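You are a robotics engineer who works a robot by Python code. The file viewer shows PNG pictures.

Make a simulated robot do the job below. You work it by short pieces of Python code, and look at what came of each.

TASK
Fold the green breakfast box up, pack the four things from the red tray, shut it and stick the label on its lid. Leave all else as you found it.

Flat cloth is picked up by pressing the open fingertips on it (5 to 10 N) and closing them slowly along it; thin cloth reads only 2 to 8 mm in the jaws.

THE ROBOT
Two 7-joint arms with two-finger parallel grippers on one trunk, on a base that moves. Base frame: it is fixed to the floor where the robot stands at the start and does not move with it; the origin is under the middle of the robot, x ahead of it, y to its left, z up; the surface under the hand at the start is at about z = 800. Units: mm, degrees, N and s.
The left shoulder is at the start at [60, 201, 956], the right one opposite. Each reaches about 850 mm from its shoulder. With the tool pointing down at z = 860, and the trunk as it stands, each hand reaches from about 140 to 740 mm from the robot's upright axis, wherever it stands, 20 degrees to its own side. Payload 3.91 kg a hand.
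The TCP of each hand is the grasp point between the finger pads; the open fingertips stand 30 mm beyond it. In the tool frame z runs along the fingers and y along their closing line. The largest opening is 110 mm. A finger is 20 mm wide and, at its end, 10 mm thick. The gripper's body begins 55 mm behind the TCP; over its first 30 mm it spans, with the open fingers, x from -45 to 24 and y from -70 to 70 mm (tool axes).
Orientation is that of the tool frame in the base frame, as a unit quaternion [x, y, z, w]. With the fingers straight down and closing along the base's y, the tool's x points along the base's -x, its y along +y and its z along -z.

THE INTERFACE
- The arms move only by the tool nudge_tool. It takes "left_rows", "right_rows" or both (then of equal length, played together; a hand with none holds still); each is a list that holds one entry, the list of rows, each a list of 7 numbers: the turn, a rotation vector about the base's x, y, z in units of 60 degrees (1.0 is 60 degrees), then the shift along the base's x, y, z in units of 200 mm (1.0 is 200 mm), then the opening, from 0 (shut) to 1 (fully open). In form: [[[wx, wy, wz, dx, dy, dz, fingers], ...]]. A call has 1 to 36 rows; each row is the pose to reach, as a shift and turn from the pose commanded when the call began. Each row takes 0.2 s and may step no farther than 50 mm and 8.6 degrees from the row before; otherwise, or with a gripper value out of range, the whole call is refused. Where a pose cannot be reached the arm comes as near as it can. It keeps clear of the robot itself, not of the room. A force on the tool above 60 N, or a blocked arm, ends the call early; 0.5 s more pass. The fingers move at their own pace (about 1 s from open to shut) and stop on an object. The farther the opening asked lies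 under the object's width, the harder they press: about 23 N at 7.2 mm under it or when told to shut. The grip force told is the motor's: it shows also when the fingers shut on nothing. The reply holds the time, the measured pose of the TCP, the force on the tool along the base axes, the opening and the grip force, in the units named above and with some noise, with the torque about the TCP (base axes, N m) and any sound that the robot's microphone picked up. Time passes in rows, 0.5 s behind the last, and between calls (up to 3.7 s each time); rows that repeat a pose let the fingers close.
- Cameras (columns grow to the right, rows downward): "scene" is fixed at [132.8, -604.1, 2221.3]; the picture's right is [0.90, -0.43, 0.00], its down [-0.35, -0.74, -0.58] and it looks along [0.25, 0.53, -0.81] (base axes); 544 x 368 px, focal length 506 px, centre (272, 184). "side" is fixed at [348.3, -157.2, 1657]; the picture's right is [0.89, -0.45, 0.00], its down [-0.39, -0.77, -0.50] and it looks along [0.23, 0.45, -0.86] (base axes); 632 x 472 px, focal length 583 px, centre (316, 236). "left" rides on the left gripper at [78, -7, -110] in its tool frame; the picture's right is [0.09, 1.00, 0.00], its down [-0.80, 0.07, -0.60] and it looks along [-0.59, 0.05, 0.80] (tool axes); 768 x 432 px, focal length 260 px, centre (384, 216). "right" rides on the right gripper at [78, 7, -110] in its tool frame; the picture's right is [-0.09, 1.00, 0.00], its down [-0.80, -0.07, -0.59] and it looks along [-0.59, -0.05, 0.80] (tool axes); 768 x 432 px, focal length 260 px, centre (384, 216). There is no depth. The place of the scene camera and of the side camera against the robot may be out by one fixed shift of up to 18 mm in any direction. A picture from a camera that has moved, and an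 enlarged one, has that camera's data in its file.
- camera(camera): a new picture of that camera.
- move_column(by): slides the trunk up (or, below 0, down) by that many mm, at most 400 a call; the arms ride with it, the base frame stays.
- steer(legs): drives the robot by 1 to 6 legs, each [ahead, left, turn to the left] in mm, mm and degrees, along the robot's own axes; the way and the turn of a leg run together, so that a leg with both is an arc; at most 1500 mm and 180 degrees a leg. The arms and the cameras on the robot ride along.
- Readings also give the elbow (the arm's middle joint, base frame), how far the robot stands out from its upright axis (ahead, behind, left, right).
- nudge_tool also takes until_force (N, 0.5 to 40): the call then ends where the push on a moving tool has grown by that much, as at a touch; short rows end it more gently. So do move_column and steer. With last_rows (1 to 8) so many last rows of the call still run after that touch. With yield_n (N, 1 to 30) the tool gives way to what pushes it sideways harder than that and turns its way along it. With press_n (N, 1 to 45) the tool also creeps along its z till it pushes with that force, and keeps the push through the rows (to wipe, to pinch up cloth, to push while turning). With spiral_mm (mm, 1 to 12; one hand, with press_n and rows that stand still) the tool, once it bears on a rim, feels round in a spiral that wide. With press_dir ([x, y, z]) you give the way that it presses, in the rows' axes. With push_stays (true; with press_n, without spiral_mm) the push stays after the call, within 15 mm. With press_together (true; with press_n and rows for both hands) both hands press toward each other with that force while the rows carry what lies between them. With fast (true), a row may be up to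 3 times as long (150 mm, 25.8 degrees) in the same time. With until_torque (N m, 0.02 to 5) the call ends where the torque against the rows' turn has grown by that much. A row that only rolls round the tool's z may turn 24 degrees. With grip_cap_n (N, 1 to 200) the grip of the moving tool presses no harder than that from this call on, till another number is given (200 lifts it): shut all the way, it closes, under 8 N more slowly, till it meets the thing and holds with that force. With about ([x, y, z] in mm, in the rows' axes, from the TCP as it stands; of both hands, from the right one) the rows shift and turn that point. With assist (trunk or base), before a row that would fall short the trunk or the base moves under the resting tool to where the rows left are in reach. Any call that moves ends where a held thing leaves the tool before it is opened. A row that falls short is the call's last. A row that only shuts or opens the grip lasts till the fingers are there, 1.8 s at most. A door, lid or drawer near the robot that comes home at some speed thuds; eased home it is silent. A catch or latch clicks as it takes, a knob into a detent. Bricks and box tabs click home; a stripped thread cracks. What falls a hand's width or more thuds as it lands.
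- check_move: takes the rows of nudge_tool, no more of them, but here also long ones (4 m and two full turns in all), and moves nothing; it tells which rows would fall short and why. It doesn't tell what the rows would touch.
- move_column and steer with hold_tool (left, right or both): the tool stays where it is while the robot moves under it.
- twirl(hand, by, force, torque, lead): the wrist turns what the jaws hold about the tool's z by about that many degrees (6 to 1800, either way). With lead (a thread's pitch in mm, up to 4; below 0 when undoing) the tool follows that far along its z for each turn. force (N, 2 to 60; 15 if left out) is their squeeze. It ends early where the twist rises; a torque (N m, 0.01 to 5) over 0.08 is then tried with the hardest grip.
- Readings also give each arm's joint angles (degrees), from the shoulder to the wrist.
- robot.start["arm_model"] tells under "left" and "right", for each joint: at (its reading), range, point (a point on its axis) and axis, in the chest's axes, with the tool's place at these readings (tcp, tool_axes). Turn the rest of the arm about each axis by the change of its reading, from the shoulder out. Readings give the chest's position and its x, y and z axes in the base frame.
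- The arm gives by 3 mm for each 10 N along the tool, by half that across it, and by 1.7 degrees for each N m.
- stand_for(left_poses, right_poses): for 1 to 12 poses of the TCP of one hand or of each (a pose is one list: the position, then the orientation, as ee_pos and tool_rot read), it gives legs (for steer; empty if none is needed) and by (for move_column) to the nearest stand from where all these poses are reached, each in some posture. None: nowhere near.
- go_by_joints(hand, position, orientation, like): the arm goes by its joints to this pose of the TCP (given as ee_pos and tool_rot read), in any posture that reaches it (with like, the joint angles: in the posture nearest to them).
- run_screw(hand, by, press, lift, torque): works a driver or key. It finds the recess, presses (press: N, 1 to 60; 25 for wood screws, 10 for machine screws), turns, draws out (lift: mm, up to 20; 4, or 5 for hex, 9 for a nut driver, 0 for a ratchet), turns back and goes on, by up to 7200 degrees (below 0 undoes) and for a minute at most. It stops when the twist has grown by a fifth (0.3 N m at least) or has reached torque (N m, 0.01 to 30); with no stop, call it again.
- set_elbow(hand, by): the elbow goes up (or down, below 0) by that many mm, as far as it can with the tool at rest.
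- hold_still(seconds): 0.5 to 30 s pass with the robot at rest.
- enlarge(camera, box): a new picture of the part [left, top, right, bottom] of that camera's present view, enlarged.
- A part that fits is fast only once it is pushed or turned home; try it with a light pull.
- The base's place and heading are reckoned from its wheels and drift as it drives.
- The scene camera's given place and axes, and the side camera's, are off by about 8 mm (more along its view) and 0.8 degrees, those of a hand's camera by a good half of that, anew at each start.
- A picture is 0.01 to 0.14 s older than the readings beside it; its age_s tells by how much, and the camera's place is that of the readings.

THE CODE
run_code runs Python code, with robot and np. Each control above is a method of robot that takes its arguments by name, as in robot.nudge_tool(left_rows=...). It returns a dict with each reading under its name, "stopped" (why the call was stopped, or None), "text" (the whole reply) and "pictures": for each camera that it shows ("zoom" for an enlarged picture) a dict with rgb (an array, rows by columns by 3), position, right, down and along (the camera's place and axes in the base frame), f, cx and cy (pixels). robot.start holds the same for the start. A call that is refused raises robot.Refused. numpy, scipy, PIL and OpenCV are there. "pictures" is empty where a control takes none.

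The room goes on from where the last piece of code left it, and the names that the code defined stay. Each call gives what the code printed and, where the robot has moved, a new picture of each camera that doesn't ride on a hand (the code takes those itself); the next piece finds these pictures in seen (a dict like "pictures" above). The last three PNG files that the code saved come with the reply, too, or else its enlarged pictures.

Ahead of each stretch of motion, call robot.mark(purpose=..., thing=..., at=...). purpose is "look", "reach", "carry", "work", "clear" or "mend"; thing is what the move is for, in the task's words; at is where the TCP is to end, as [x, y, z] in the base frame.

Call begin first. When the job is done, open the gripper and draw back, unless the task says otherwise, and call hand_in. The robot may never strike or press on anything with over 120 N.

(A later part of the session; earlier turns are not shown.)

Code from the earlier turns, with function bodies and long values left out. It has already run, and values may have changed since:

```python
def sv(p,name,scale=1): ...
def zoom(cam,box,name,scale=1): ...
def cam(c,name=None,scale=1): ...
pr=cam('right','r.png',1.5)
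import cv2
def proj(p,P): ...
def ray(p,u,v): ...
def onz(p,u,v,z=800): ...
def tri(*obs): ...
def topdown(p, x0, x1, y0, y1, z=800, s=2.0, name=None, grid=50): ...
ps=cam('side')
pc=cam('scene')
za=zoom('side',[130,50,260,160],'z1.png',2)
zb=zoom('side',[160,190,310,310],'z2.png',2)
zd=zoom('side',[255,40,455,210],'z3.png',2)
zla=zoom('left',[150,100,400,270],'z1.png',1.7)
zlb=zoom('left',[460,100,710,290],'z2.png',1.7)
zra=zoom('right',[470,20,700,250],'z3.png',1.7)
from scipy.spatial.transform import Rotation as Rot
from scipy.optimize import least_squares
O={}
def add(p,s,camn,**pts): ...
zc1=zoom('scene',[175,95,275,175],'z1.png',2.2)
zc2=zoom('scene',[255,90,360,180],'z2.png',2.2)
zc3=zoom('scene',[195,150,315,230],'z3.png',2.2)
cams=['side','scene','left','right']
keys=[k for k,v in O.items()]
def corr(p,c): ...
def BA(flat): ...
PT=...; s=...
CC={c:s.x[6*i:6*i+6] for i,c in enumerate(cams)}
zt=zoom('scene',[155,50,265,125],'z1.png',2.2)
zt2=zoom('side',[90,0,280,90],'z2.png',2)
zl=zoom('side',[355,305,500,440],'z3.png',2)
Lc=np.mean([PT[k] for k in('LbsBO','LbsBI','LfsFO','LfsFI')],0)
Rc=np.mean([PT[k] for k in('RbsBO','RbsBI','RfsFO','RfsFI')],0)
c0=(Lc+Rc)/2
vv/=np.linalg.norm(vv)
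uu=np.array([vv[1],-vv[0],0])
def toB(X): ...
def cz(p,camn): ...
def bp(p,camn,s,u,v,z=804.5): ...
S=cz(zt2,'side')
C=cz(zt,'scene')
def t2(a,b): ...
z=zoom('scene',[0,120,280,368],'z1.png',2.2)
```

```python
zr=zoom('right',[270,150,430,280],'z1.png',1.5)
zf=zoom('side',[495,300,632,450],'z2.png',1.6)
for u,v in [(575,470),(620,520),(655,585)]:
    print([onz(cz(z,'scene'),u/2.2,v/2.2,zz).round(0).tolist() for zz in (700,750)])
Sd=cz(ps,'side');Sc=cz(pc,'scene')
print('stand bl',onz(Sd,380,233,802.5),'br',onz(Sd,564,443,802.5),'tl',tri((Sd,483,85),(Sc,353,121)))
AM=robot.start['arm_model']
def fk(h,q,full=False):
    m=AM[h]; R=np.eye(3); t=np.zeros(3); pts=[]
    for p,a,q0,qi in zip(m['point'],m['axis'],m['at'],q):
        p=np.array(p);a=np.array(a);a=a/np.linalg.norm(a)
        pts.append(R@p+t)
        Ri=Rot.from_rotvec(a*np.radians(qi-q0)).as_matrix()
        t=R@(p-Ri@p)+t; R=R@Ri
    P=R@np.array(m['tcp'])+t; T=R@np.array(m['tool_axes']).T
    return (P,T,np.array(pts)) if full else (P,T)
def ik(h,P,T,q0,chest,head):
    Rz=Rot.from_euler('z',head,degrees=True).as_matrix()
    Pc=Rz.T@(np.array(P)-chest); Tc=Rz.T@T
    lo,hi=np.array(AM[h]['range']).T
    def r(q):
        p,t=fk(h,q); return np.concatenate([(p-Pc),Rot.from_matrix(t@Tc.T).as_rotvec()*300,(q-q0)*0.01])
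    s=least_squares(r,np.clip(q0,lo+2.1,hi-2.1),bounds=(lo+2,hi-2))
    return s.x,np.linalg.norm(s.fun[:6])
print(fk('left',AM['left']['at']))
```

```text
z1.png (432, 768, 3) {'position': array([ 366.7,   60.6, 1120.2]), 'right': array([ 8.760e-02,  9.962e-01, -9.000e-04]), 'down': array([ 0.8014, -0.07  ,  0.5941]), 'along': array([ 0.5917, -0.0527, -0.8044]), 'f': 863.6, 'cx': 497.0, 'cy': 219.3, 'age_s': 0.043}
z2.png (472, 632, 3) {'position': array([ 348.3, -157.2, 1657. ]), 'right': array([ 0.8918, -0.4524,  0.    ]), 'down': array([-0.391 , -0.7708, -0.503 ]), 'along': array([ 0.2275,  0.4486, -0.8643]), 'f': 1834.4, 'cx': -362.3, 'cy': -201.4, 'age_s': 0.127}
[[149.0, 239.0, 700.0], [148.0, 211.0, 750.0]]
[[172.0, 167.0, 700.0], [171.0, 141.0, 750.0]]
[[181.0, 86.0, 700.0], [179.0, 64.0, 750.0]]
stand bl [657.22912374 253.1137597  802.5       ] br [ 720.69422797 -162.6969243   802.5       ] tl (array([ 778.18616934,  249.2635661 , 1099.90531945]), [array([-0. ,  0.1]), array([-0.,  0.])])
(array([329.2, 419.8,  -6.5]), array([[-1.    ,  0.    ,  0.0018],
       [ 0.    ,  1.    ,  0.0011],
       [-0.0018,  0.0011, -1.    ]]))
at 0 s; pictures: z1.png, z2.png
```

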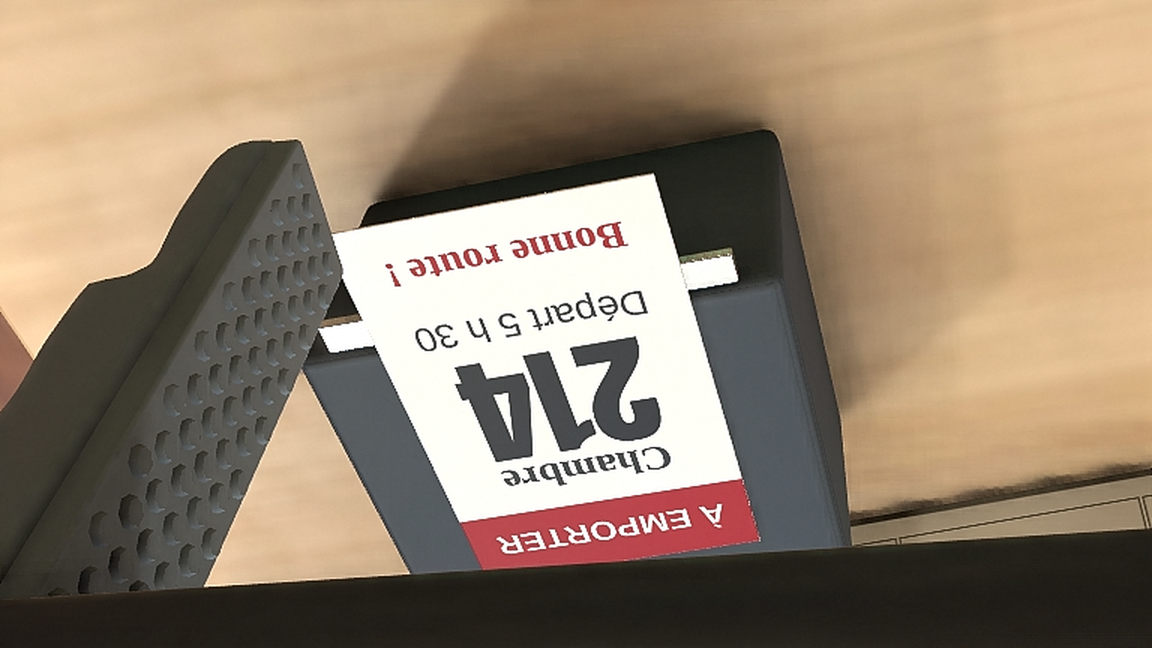

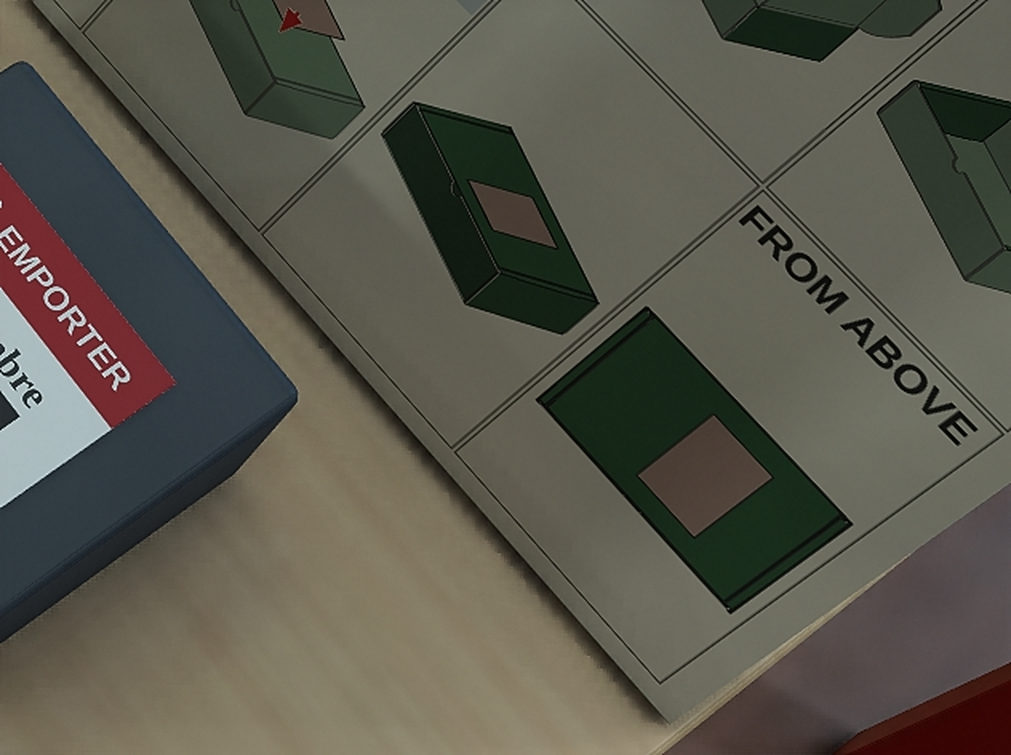

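```python
Hm=cv2.getPerspectiveTransform(np.float32([[648,307],[853,524],[731,612],[536,400]]),np.float32([[85,129],[85,-129],[-85,-129],[-85,129]]))
print('label on lid',cv2.perspectiveTransform(np.float32([[[715,415],[773,477],[696,538],[637,476]]]),Hm).round(1))
S=cz(zl,'side');Rr=cz(zr,'right')
for n,a,b in [('labFL',(202,493),(653,174)),('labBL',(657,191),(760,541)),('redR',(814,561),(461,522)),('redL',(568,248),(742,479)),('peelL',(265,379),(733,253))]:
    print(n,tri((S,a[0]/2,a[1]/2),(Rr,b[0]/1.5,b[1]/1.5)))
tgt=c0[:2]-435*uu[:2]; d=tgt-np.array([-2,-1.1]); th=5.3
al=Rot.from_euler('z',-(th/2-0.1),degrees=True).as_matrix()[:2,:2]@d
print(tgt,al)
robot.mark(purpose='reach',thing='green breakfast box',at=[345,880,947])
r=robot.steer(legs=[[float(al[0]),float(al[1]),th]])
print(r['text'])
pl1=cam('left','l.png',1.5); pr1=cam('right','r.png',1.5)
```

```text
label on lid [[[ 56.4  17.6]
  [ 56.1 -55.9]
  [-56.3 -58.2]
  [-57.8  17.6]]]
labFL (array([500.2130645 ,  28.36405545, 877.77348984]), [array([-0.5,  1.2]), array([1.1, 1. ])])
labBL (array([613.57918237,  42.31367234, 876.45153793]), [array([-0.1,  1.4]), array([1.2, 0.7])])
redR (array([600.58426084, -35.74927257, 875.77927849]), [array([-0.5,  1.8]), array([1.4, 1.1])])
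redL (array([590.76518304,  39.67665268, 876.86125012]), [array([-0.2,  1.8]), array([1.6, 1. ])])
peelL (array([523.02211793,  43.48718728, 875.65682973]), [array([-0.3,  1.2]), array([1.1, 0.8])])
[ 52.91479088 431.10925535] [ 74.08992339 429.33804621]
time_s: 2.7
left_ee_pos: [346.6, 885.8, 948.4]
left_tool_rot: [-0.045, 0.999, -0.001, 0.0]
left_wrist_force: [0.6, -0.5, 0.2]
left_ft_torque: [0.03, 0.01, -0.01]
left_opening: 109.8
left_finger_force: 0.1
left_joint angles: [25.0, 0.2, -2.0, 104.1, -19.3, 67.6, -20.8]
left_elbow: [86.3, 759.4, 1273.2]
right_ee_pos: [490.5, 528.9, 1010.2]
right_tool_rot: [-0.046, 0.999, 0.0, 0.0]
right_wrist_force: [0.2, 0.2, -0.8]
right_ft_torque: [0.01, 0.01, -0.03]
right_opening: 109.9
right_finger_force: 0.1
right_joint angles: [-37.7, 38.3, 4.9, 72.1, -18.0, 83.8, 46.1]
right_elbow: [291.3, 285.0, 1248.3]
trunk travel left (down, up): [-400.0, 190.0]
robot x, y, heading: [58.6, 435.6, 5.2]
stands out: [495.0, 287.0, 491.0, 298.0]
chest position: [55.0, 437.3, 955.4]
chest axes: [[0.9958, 0.0916, -0.0012], [-0.0916, 0.9958, -0.0006], [0.0012, 0.0007, 1.0]]
at 3 s; pictures: scene, side, l.png, r.png
```

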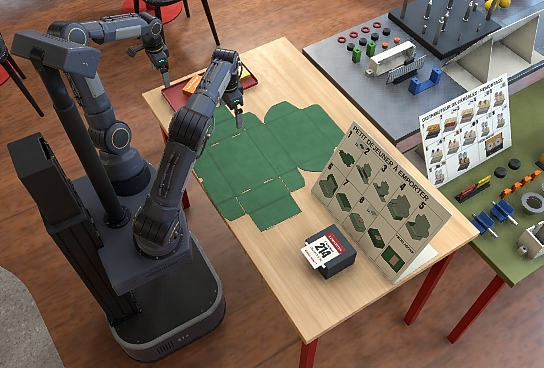

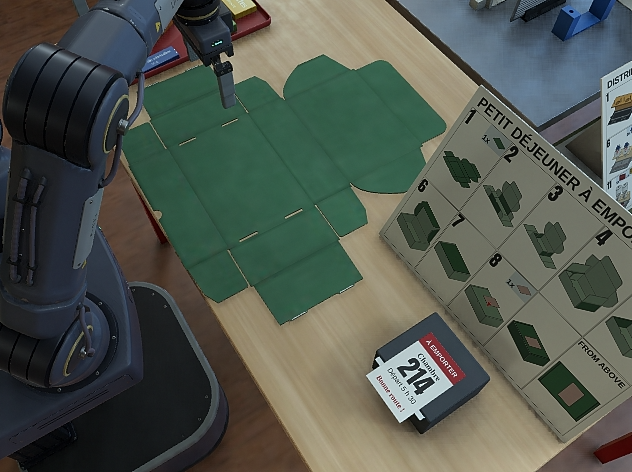

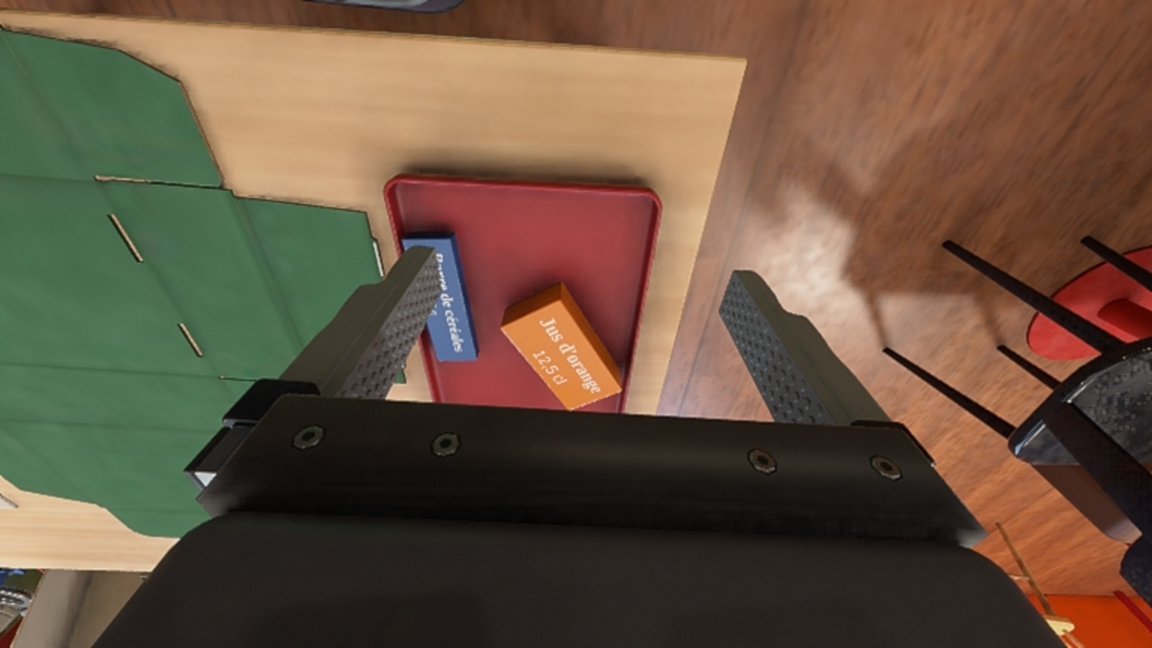

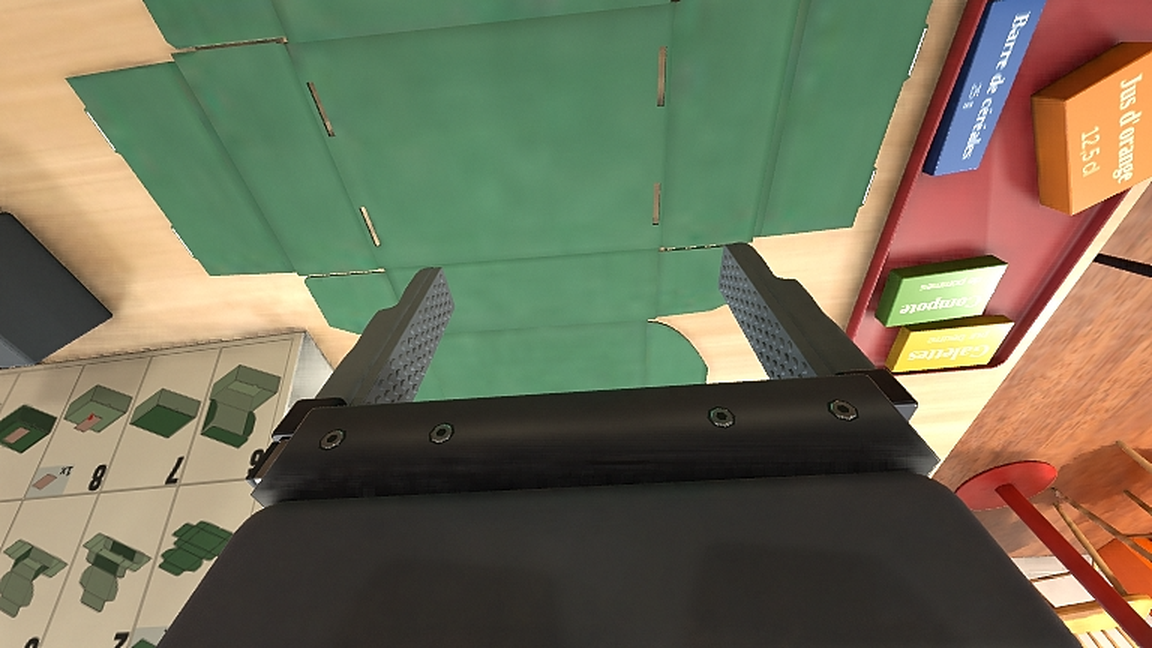

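```python
zL1=zoom('left',[0,0,300,270],'z1.png',2)
zL2=zoom('left',[240,100,460,290],'z2.png',2)
zR1=zoom('right',[30,0,480,230],'z3.png',2)
```

```text
z1.png (432, 768, 3) {'position': array([ 268.1,  870.9, 1057. ]), 'right': array([-1.790e-01,  9.839e-01, -8.000e-04]), 'down': array([0.7911, 0.1444, 0.5943]), 'along': array([ 0.5849,  0.1058, -0.8042]), 'f': 415.8, 'cx': 614.4, 'cy': 345.6, 'age_s': 0.039}
z2.png (432, 768, 3) {'position': array([ 268.1,  870.9, 1057. ]), 'right': array([-1.790e-01,  9.839e-01, -8.000e-04]), 'down': array([0.7911, 0.1444, 0.5943]), 'along': array([ 0.5849,  0.1058, -0.8042]), 'f': 590.9, 'cx': 461.3, 'cy': 263.7, 'age_s': 0.039}
z3.png (432, 768, 3) {'position': array([ 414.3,  528.5, 1120.4]), 'right': array([-2.2e-03,  1.0e+00, -3.0e-04]), 'down': array([0.804 , 0.0019, 0.5946]), 'along': array([ 0.5946,  0.0011, -0.804 ]), 'f': 443.5, 'cx': 604.2, 'cy': 368.6, 'age_s': 0.03}
at 3 s; pictures: z1.png, z2.png, z3.png
```

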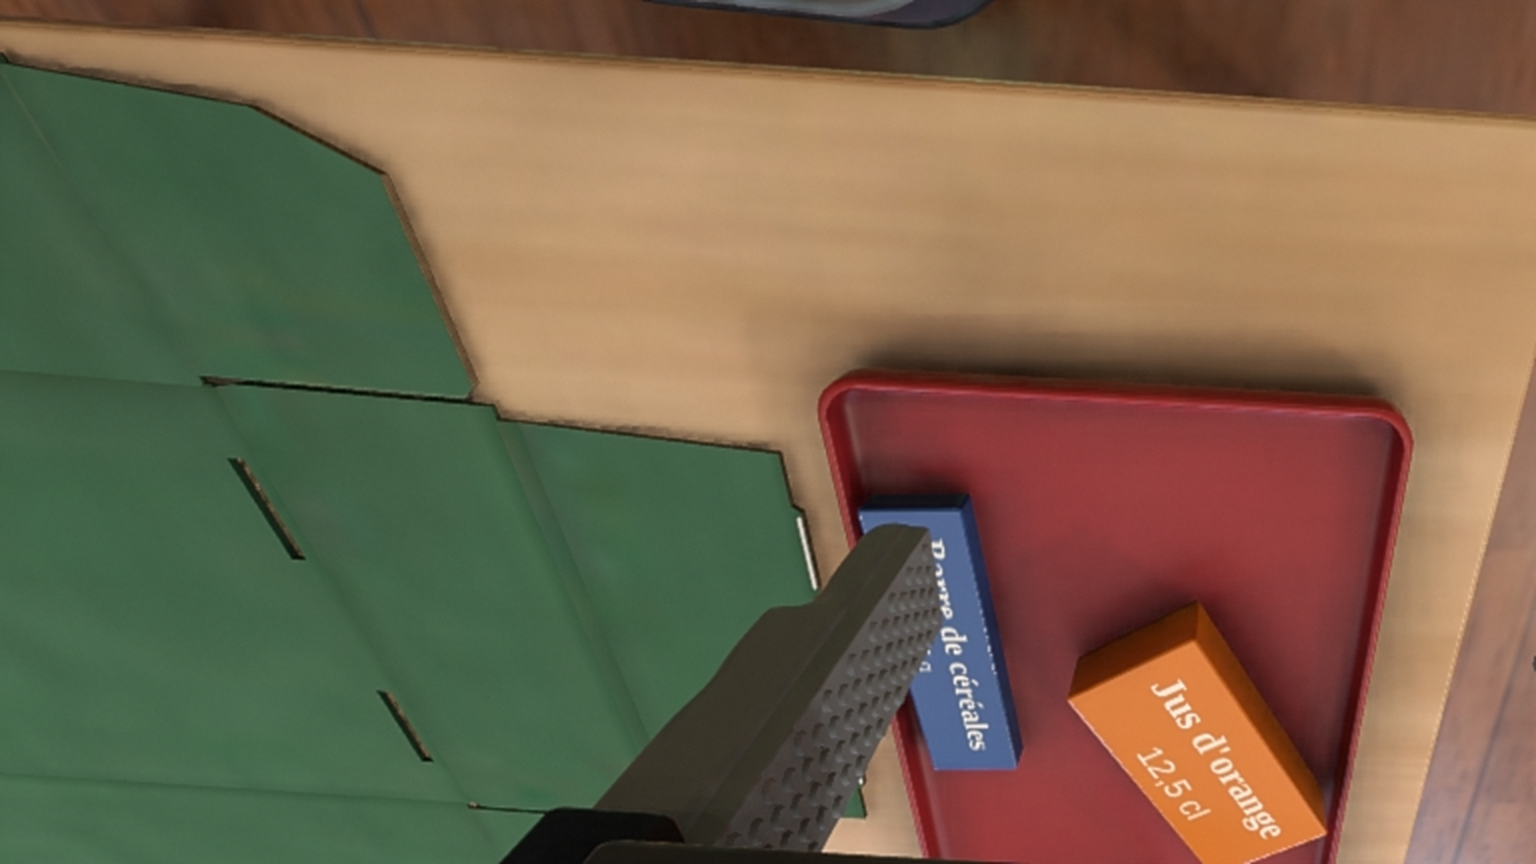

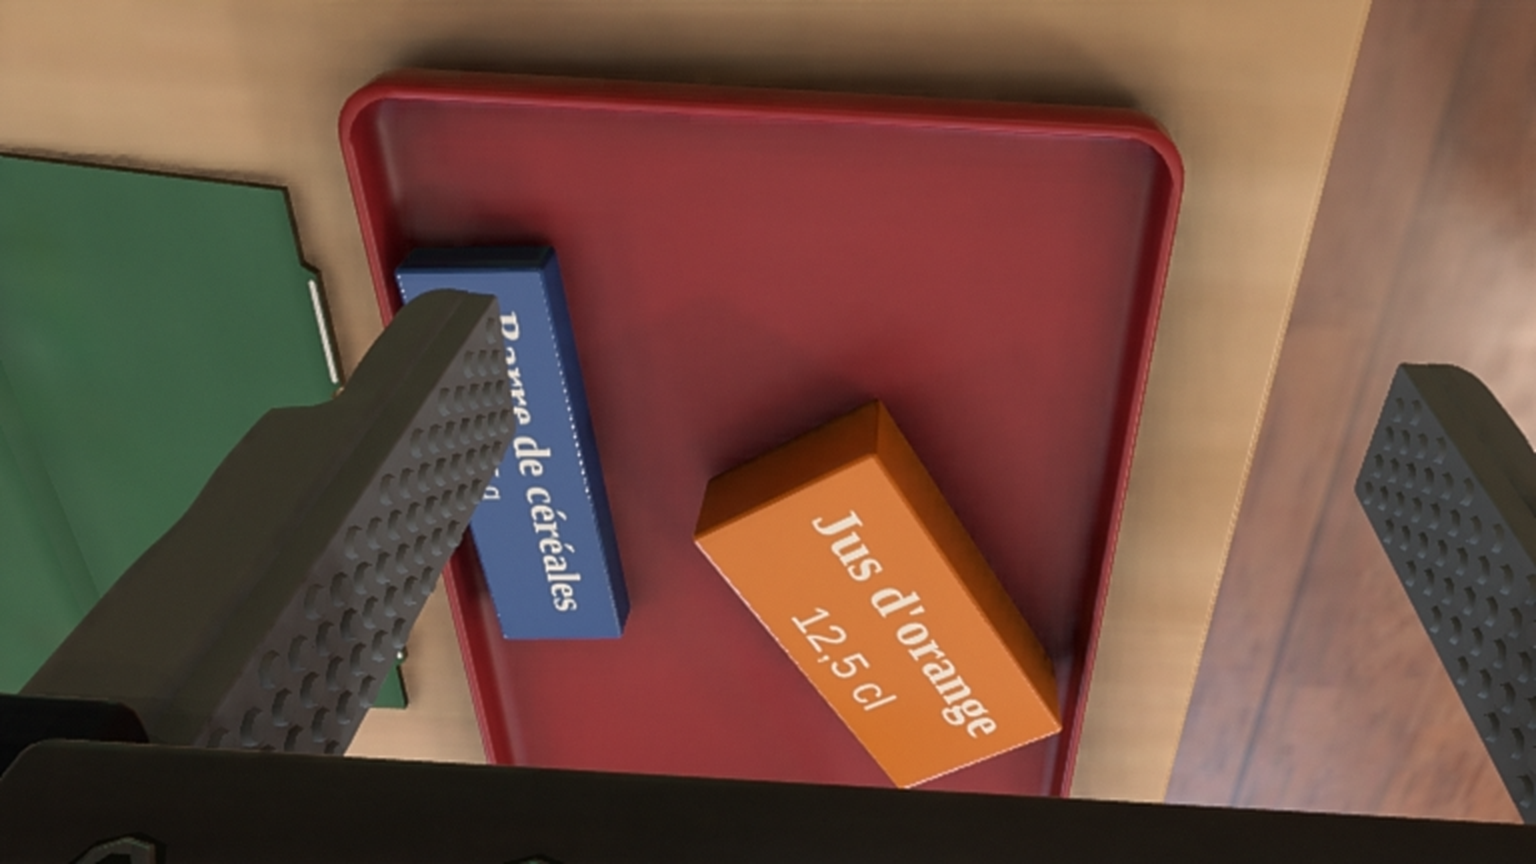

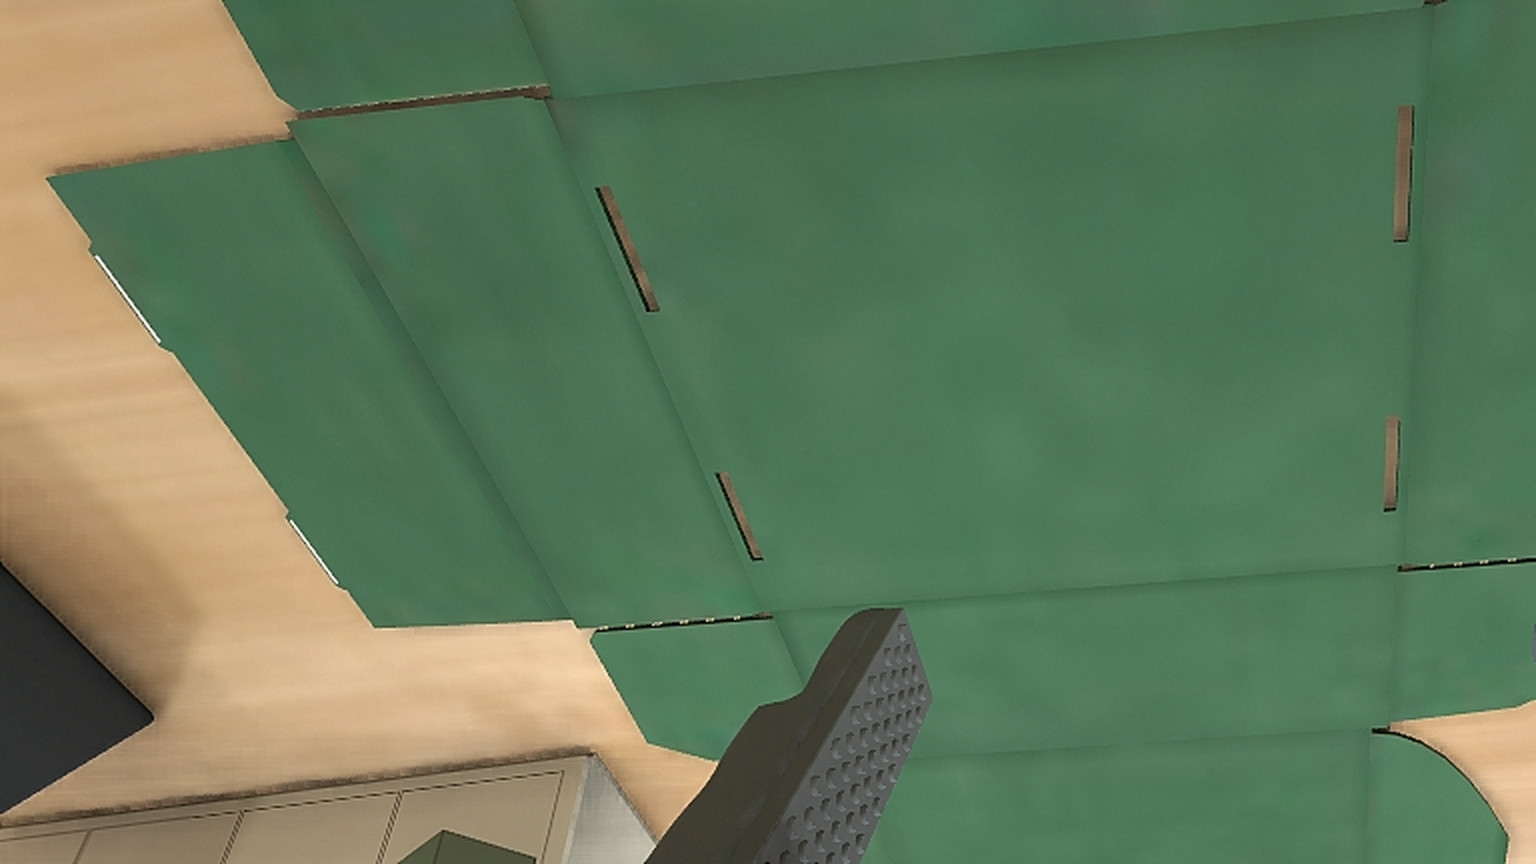

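```python
zR2=zoom('right',[560,0,768,260],'z1.png',2.4)
zR3=zoom('right',[270,150,560,280],'z2.png',2)
zS1=zoom('side',[110,100,380,330],'z3.png',2)
```

```text
z1.png (432, 768, 3) {'position': array([ 414.3,  528.5, 1120.4]), 'right': array([-2.2e-03,  1.0e+00, -3.0e-04]), 'down': array([0.804 , 0.0019, 0.5946]), 'along': array([ 0.5946,  0.0011, -0.804 ]), 'f': 431.8, 'cx': 130.0, 'cy': 358.9, 'age_s': 0.03}
z2.png (432, 768, 3) {'position': array([ 414.3,  528.5, 1120.4]), 'right': array([-2.2e-03,  1.0e+00, -3.0e-04]), 'down': array([0.804 , 0.0019, 0.5946]), 'along': array([ 0.5946,  0.0011, -0.804 ]), 'f': 688.3, 'cx': 301.9, 'cy': 218.6, 'age_s': 0.03}
z3.png (472, 632, 3) {'position': array([ 348.3, -157.2, 1657. ]), 'right': array([ 0.8918, -0.4524,  0.    ]), 'down': array([-0.391 , -0.7708, -0.503 ]), 'along': array([ 0.2275,  0.4486, -0.8643]), 'f': 1196.4, 'cx': 461.7, 'cy': 279.1, 'age_s': 0.114}
at 3 s; pictures: z1.png, z2.png, z3.png
```

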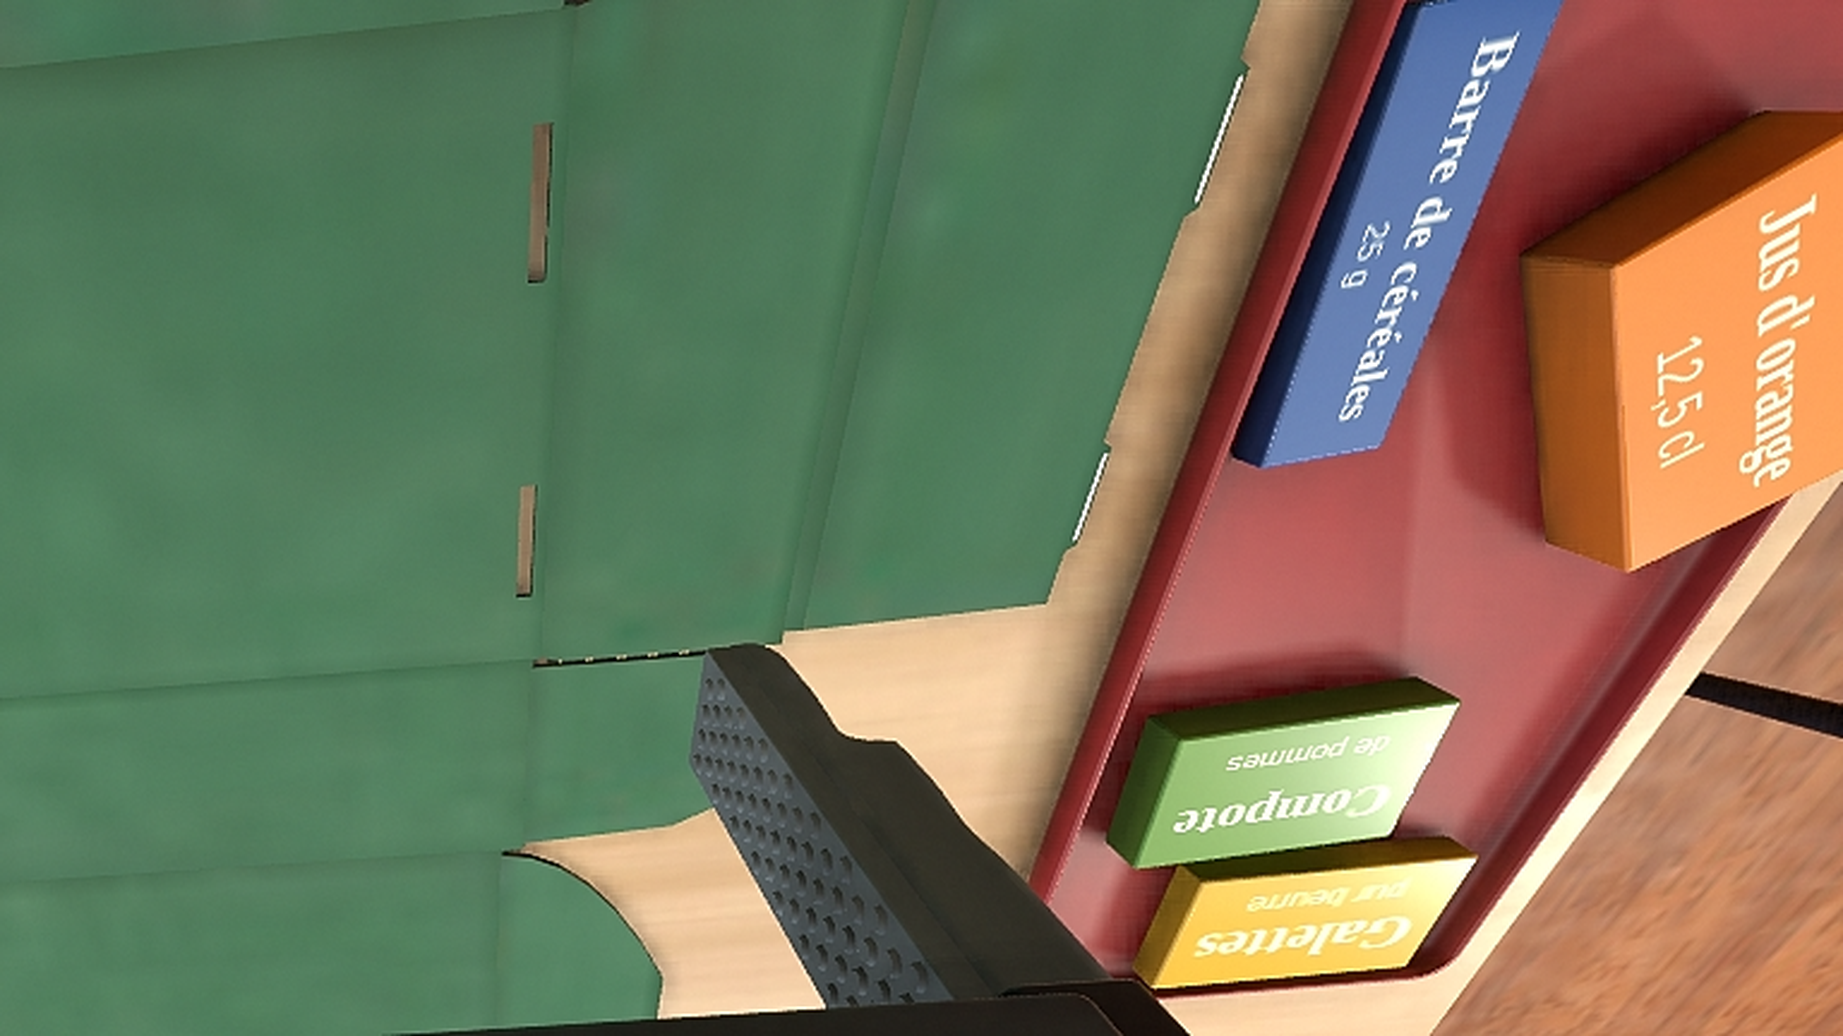

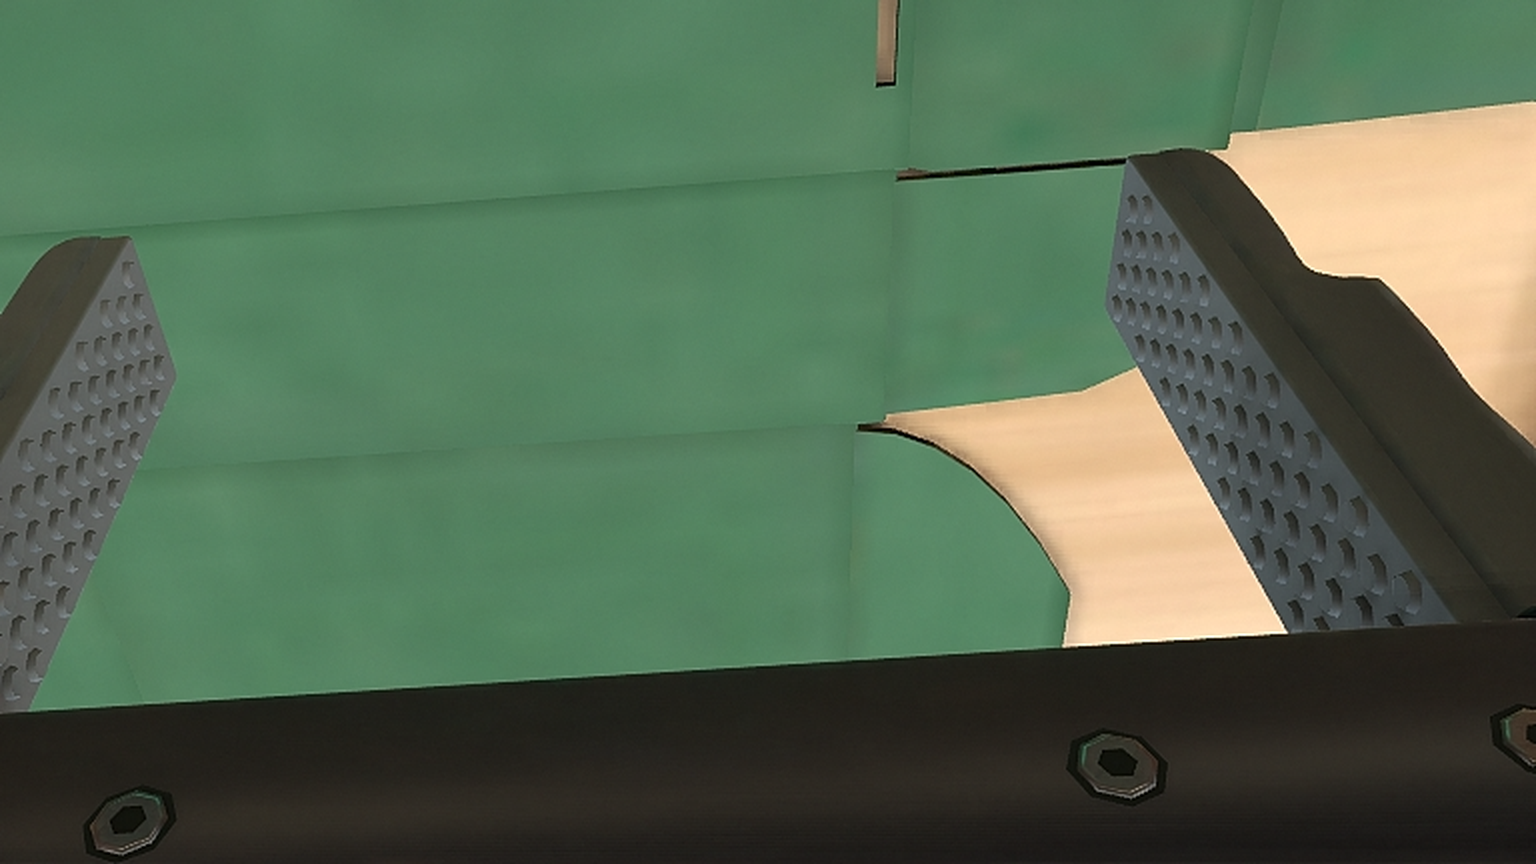

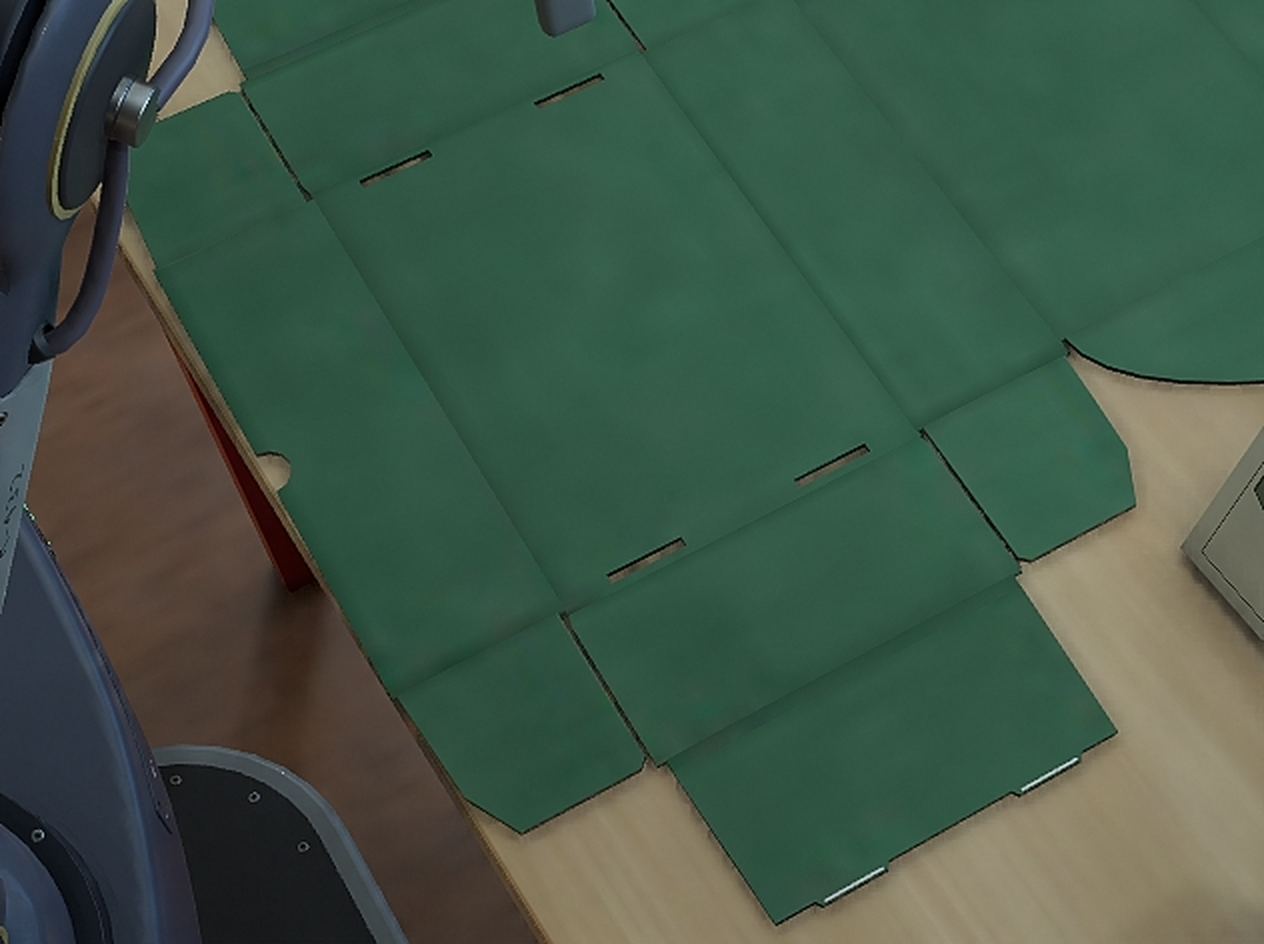

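```python
ST=r
def toolpose(rd,h): return np.array(rd[h+'_ee_pos'],float),Rot.from_quat(rd[h+'_tool_rot']).as_matrix()
for k in list(O): O[k]=[(('left0' if o[0]=='left' else 'right0' if o[0]=='right' else o[0]),)+tuple(o[1:]) for o in O[k]]
add(zL1,2,'left',FL=(7,62),LfeA=(253,107),LfeB=(383,176),LiF=(778,452),LiB=(864,817),LfsFI=(228,458),LfsFO=(242,459),LfsBO=(306,560),LbsFI=(376,690),LbsFO=(388,691),LbsBI=(421,761),LbsBO=(434,762))
add(zR1,2,'right',RiF=(47,179),RoF=(286,123),RiB=(373,627),RfsFO=(595,188),RfsFI=(610,186),RfsBO=(648,313),RfsBI=(660,310),RbsFO=(715,474),RbsFI=(728,472),RbsBO=(752,561),RbsBI=(764,559),LfsFI=(1399,106),LfsFO=(1414,105),LfsBO=(1408,241),LbsFI=(1386,417),LbsFO=(1400,416),LbsBI=(1383,512),LbsBO=(1396,511),RbeA=(646,742))
add(zR2,2.4,'right',LiB=(1049,602),LoB=(783,642),LdA=(663,972),LbeB=(677,825))
add(zS1,2,'side',RiF=(777,923),RiB=(1117,731),RbeA=(1136,505),RbeB=(1128,449))
# things and label
add(zt2,2,'side',jusA=(412,45),jusB=(543,88),jusC=(373,283),jusD=(238,236),compA=(833,20),compB=(973,160),compC=(833,231),compD=(694,86),galB=(1108,41),galC=(966,100),barA=(543,307),barB=(592,361))
add(zt,2.2,'scene',jusA=(441,263),jusB=(551,300),jusC=(413,470),jusD=(299,427),compA=(800,242),compB=(919,365),compC=(800,428),compD=(678,299),galA=(907,122),galB=(1033,262),galC=(910,310),galD=(786,171),barA=(553,489),barB=(597,536))
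add(zL2,2,'left',jusA=(1061,730),jusB=(903,788),jusC=(696,540),jusD=(877,457),barA=(622,638),barB=(505,637),barC=(396,270),barD=(544,268))
add(zR2,2.4,'right',jusB=(1628,571),jusC=(1614,266),barA=(1382,446),barB=(1261,467),barC=(1423,5),compA=(1394,834),compB=(1136,868),compC=(1178,741),compD=(1459,702),galA=(1406,967),galB=(1158,988),galC=(1204,882),galD=(1476,857))
add(zlb,1.7,'left0',barC=(1120,437),barD=(1237,428),barA=(1031,673),barB=(934,679),jusC=(1240,609))
add(zl,2,'side',labFL=(202,493),labBL=(657,191),redR=(814,561),redL=(568,248),labFR=(440,826),labBR=(903,496))
add(zr,1.5,'right0',labFL=(653,174),labBL=(760,541),redR=(461,522),redL=(742,479))
FT=[('right',zR3,130/2,237/2,(10,-55,30)),('right',zR3,175/2,378/2,(-10,-55,30)),('right',zR3,1128/2,157/2,(10,55,30)),('right',zR3,1106/2,311/2,(-10,55,30)),
    ('left',zL2,497/2,294/2,(10,-55,30)),('left',zL2,1400/2,363/2,(10,55,30)),('left',zL2,1355/2,489/2,(-10,55,30))]
def corrh(p,c):
    A=np.array([p['right'],p['down'],p['along']],float).T
    return corr(p,np.concatenate([A@c[:3],A@c[3:6]]))
def nomcam(h,p):
    q=dict(p); s=1 if h=='right' else -1
    P,T=toolpose(ST,h); q['position']=np.array([78,7*s,-110.])
    for a in('right','down','along'): q[a]=T.T@np.asarray(p[a])
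    return q
for h,p,u,v,X in FT:
    q=nomcam(h,p); P,T=toolpose(ST,h); print(h,X,(proj(q,X)-[u,v]).round(1),q['along'].round(3),q['right'].round(3),(T.T@(p['position']-P)).round(1))
keys=[k for k in O if len(O[k])>1]
isbox=lambda k: k[:3] not in('jus','com','gal','bar','lab','red')
def model_cam(x,c,p):
    if c=='side': return corr(p,x[0:6])
    if c=='scene': return corr(p,x[6:12])
    q=corrh(p,x[12:18] if c.startswith('left') else x[18:24])
    if c.endswith('0'): q=corr(q,np.array([x[25],x[26],0,0,0,x[27]]))
    return q
def res(x):
    r=list(x[0:3]/12)+list(x[3:6]/.6)+list(x[6:9]/12)+list(x[9:12]/.6)
    for j in(12,18): r+=list(x[j:j+3]/3)+list(x[j+3:j+6]/.35)
    r+=[(x[24]-802)/4,x[25]/5,x[26]/5,x[27]/.3]
    for h,p,u,v,X in FT: r+=list((proj(model_cam(x,h,nomcam(h,p)),X)-[u,v])/2.5)
    cache={}
    for i,k in enumerate(keys):
        X=x[28+3*i:31+3*i]
        for c,p,u,v in O[k]:
            if id(p) not in cache: cache[id(p)]=model_cam(x,c,p)
            r+=list((proj(cache[id(p)],X)-[u,v])/1.0)
        if isbox(k): r.append((X[2]-x[24])/.3)
    return np.array(r)
x0=np.concatenate([np.zeros(24),[802,0,0,0]]+[onz(*O[k][0][1:],z=802 if isbox(k) else 830) for k in keys])
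s=least_squares(res,x0,loss='soft_l1'); XC=s.x[:28].copy()
print(s.cost,XC[:24].reshape(4,6).round(2),XC[24:].round(2))
PT={k:s.x[28+3*i:31+3*i] for i,k in enumerate(keys)}
Lc=np.mean([PT[k] for k in('LbsBO','LbsBI','LfsFO','LfsFI')],0); Rc=np.mean([PT[k] for k in('RbsBO','RbsBI','RfsFO','RfsFI')],0)
c0=(Lc+Rc)/2; vv=(Lc-Rc); vv[2]=0; vv/=np.linalg.norm(vv); uu=np.array([vv[1],-vv[0],0]); print(c0,np.degrees(np.arctan2(uu[1],uu[0])))
print({k:toB(PT[k]).round(1).tolist() for k in keys})
```

```text
right (10, -55, 30) [-8.2 -7.1] [-0.592 -0.054  0.804] [-0.09   0.996  0.   ] [  75.9    6.6 -110.2]
right (-10, -55, 30) [-6.1 -4.5] [-0.592 -0.054  0.804] [-0.09   0.996  0.   ] [  75.9    6.6 -110.2]
right (10, 55, 30) [-15.   -7.6] [-0.592 -0.054  0.804] [-0.09   0.996  0.   ] [  75.9    6.6 -110.2]
right (-10, 55, 30) [-14.4  -5.8] [-0.592 -0.054  0.804] [-0.09   0.996  0.   ] [  75.9    6.6 -110.2]
left (10, -55, 30) [  0.1 -10. ] [-0.592  0.054  0.804] [ 0.09   0.996 -0.001] [  79.5   -8.  -108.6]
left (10, 55, 30) [-28.8  -9.9] [-0.592  0.054  0.804] [ 0.09   0.996 -0.001] [  79.5   -8.  -108.6]
left (-10, 55, 30) [-27.4 -10.1] [-0.592  0.054  0.804] [ 0.09   0.996 -0.001] [  79.5   -8.  -108.6]
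50.98936756370601 [[-7.63  0.05 -1.44  0.16 -0.03  0.68]
 [ 5.25 -4.89 -0.72  0.59  0.37  0.7 ]
 [-2.85 -2.25  9.54  0.39 -0.26 -0.21]
 [-2.74 -1.42  2.18  0.16  0.11 -0.26]] [ 8.0054e+02  3.6700e+00  2.1000e-01 -1.1000e-01]
[491.45910512 467.35122848 800.5775124 ] 5.204028454559328
{'LiB': [77.7, 288.7, -0.1], 'LiF': [-77.9, 288.5, -0.1], 'LoB': [84.9, 206.5, -0.1], 'LbsBO': [62.0, 123.9, -0.1], 'LbsBI': [61.9, 119.3, 0.0], 'LbsFO': [27.0, 123.7, -0.0], 'LbsFI': [27.1, 119.4, -0.0], 'LfsBO': [-27.2, 123.9, 0.1], 'LfsFO': [-62.0, 123.8, 0.1], 'LfsFI': [-61.9, 119.6, 0.1], 'LbeA': [143.6, 204.5, -0.0], 'LbeB': [156.1, 179.9, -0.1], 'RfsFI': [-61.9, -119.4, -0.1], 'RfsFO': [-61.9, -123.7, 0.1], 'RfsBI': [-27.2, -119.4, -0.0], 'RfsBO': [-26.9, -123.9, -0.0], 'RbsFI': [27.0, -119.3, -0.1], 'RbsFO': [27.1, -123.6, 0.1], 'RbsBI': [61.9, -119.6, -0.1], 'RbsBO': [61.9, -124.0, -0.0], 'FR': [-161.7, -125.3, -0.1], 'RfeA': [-155.9, -179.6, -0.2], 'RfeB': [-143.8, -204.6, 0.1], 'RfeC': [-91.3, -204.7, 0.1], 'RoF': [-85.2, -207.1, -0.2], 'LdA': [233.6, 185.1, -0.1], 'LdB': [294.9, 185.0, -0.0], 'LidL': [326.1, 116.3, -0.0], 'BkL': [161.0, 124.8, -0.0], 'BkR': [161.0, -125.6, -0.0], 'RiF': [-78.1, -288.9, 0.0], 'FL': [-160.4, 126.2, -0.5], 'LfeA': [-155.9, 180.0, -0.1], 'LfeB': [-143.7, 204.9, 0.0], 'RiB': [77.5, -289.2, 0.0], 'RbeB': [156.1, -179.4, -0.0], 'RbeA': [142.9, -205.2, -0.0], 'jusA': [42.6, 475.2, 25.4], 'jusB': [70.1, 435.4, 24.9], 'jusC': [-11.9, 380.0, 25.6], 'jusD': [-39.1, 420.8, 25.7], 'compA': [167.3, 425.3, 17.9], 'compB': [174.9, 341.0, 18.5], 'compC': [122.2, 334.8, 18.2], 'compD': [113.4, 416.4, 20.5], 'galB': [242.1, 377.0, 11.7], 'galC': [188.7, 374.4, 12.5], 'barA': [32.0, 357.6, 12.9], 'barB': [35.0, 326.8, 12.9], 'galA': [234.7, 465.5, 16.7], 'galD': [182.9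, 465.0, 14.8], 'barC': [-67.8, 316.0, 13.4], 'barD': [-70.9, 347.1, 12.5], 'labFL': [-25.4, -440.8, 72.7], 'labBL': [88.3, -437.0, 72.6], 'redR': [68.5, -513.5, 72.0], 'redL': [65.4, -437.6, 72.8]}
at 3 s; pictures: none, as the robot has not moved
```

```python
rs=[robot.camera(camera='left') for i in range(4)]
print(rs[0].keys())
for q in rs: print([q.get(k) for k in('left_ee_pos','left_tool_rot','right_ee_pos','left_wrist_force','time_s')],q['pictures']['left']['position'])
print(rs[0]['text'])
```

```text
dict_keys(['stopped', 'text', 'taken', 'pictures'])
[None, None, None, None, None] [ 268.1  870.9 1057. ]
[None, None, None, None, None] [ 268.1  870.9 1057. ]
[None, None, None, None, None] [ 268.1  870.9 1057. ]
[None, None, None, None, None] [ 268.1  870.9 1057. ]
taken
at 3 s; pictures: none, as the robot has not moved
```

```python
from scipy.spatial.transform import Slerp, RotationSpline
from scipy.interpolate import PchipInterpolator, CubicSpline
BX=dict(c=c0[:2].copy(),yaw=5.204,z=801.0)   # z: top face of the floor panel
def RB(): return Rot.from_euler('z',BX['yaw'],degrees=True).as_matrix()
def W(p): return RB()@np.asarray(p,float)+np.array([*BX['c'],BX['z']])
def Bf(P): return (np.asarray(P,float)-np.array([*BX['c'],BX['z']]))@RB()
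def rot(ax,a): return Rot.from_euler(ax,a,degrees=True).as_matrix()
def down(xa):
    a=np.radians(xa); x=np.array([np.cos(a),np.sin(a),0]); z=np.array([0,0,-1.]); return np.array([x,np.cross(z,x),z]).T
def pose(pt,T,op,tp=(0,0,30)):
    "tool point tp at box point pt, orientation T in box axes"
    Tw=RB()@T; return (W(pt)-Tw@np.array(tp,float),Tw,float(op))
CMD={}; OFF={'left':[],'right':[]}
def sync(h,rd=None):
    rd=rd or ST; P,T=toolpose(rd,h); CMD[h]=(P,T,CMD[h][2] if h in CMD else 110.)
sync('left');sync('right')
def path(h,wps,n=None,vmax=42,wmax=7.8,ease=True,start=None):
    "smooth rows through waypoints"
    al=[start or CMD[h]]+list(wps)
    Ps=np.array([a[0] for a in al]); Rs=Rot.from_matrix(np.array([a[1] for a in al])); Os=np.array([a[2] for a in al])
    d=np.maximum(np.linalg.norm(np.diff(Ps,axis=0),axis=1)/vmax,np.degrees((Rs[1:]*Rs[:-1].inv()).magnitude())/wmax); d=np.maximum(d,np.abs(np.diff(Os))/25); d=np.maximum(d,0.3)
    t=np.concatenate([[0],np.cumsum(d)]); fP=PchipInterpolator(t,Ps); fR=Slerp(t,Rs); fO=PchipInterpolator(t,Os)
    N=n or max(2,int(np.ceil(t[-1])))
    while True:
        s=np.arange(N+1)/N
        if ease:
            w=np.ones(N); 
            if N>=4: w[0]=.6; w[-1]=.45; w[-2]=.8
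            s=np.concatenate([[0],np.cumsum(w)])/w.sum()
        s=np.clip(s*t[-1],0,t[-1]); P=fP(s);R=fR(s)
        if n or (np.linalg.norm(np.diff(P,axis=0),axis=1).max()<=min(49,vmax*1.15) and np.degrees((R[1:]*R[:-1].inv()).magnitude()).max()<=min(8.4,wmax*1.1)): break
        N+=1
    return [(P[i],R[i].as_matrix(),float(fO(s[i]))) for i in range(1,N+1)]
def both(lw,rw,**k):
    n=max(len(path('left',lw,**k)),len(path('right',rw,**k))); return path('left',lw,n=n,**k),path('right',rw,n=n,**k)
def torows(h,ps):
    P0,T0,_=CMD[h]
    return [[[*map(float,np.degrees(Rot.from_matrix(T@T0.T).as_rotvec())/60),*map(float,(P-P0)/200),float(np.clip(o/110,0,1))] for P,T,o in ps]]
def args(L,R):
    a={}
    if L is not None and R is not None:
        n=max(len(L),len(R)); L=list(L)+[L[-1]]*(n-len(L)); R=list(R)+[R[-1]]*(n-len(R))
    if L is not None: a['left_rows']=torows('left',L)
    if R is not None: a['right_rows']=torows('right',R)
    return a
def chk(L=None,R=None): print(robot.check_move(**args(L,R))['text'])
def tipB(h,tp=(0,0,30),rd=None):
    P,T=toolpose(rd or ST,h); return Bf(P+T@np.array(tp,float))
def show():
    for h in('left','right'):
        P,T=toolpose(ST,h); e=Rot.from_matrix(T@CMD[h][1].T).as_rotvec()
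        print(h,'tipB',tipB(h).round(1),'err',(RB().T@(P-CMD[h][0])).round(1),np.degrees(RB().T@e).round(1),'F',(RB().T@ST[h+'_wrist_force']).round(1),'M',(RB().T@ST[h+'_ft_torque']).round(2),'op',ST[h+'_opening'],ST[h+'_finger_force'],'q',ST[h+'_joint angles'])
def go(L=None,R=None,quiet=False,**k):
    global ST
    r=robot.nudge_tool(**args(L,R),**k); ST=r
    for h,ps in(('left',L),('right',R)):
        if ps is not None:
            CMD[h]=ps[-1]
            if r['stopped'] or 'press_n' in k or 'yield_n' in k: sync(h)
    known=set(robot.start.keys())
    ex=[l for l in r['text'].split('\n') if l.split(':')[0] not in known]
    if not quiet or r['stopped']: print('stopped:',r['stopped'],'|',ex); show()
    return r
def mark(p,t,ps): robot.mark(purpose=p,thing=t,at=[round(float(x),1) for x in ps[0]])
Tfw=rot('y',-4)@down(90)
print(Tfw.round(2))
hold1=pose([-15,-55,10],down(180),110)
fw0=pose([-165,100,14],Tfw,80,(0,-40,30))
L,R=both([pose([-140,260,75],rot('y',-2)@down(125),90),fw0],[pose([-12,-45,60],down(180),110),hold1])
print(len(L)); chk(L,R)
print(Bf(fw0[0]+fw0[1]@[0,40,30]))
```

```text
[[ 0.    1.    0.07]
 [ 1.   -0.    0.  ]
 [ 0.    0.07 -1.  ]]
12
every row is in reach
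[-85.19487598 100.          19.5805179 ]
at 3 s; pictures: scene, side
```

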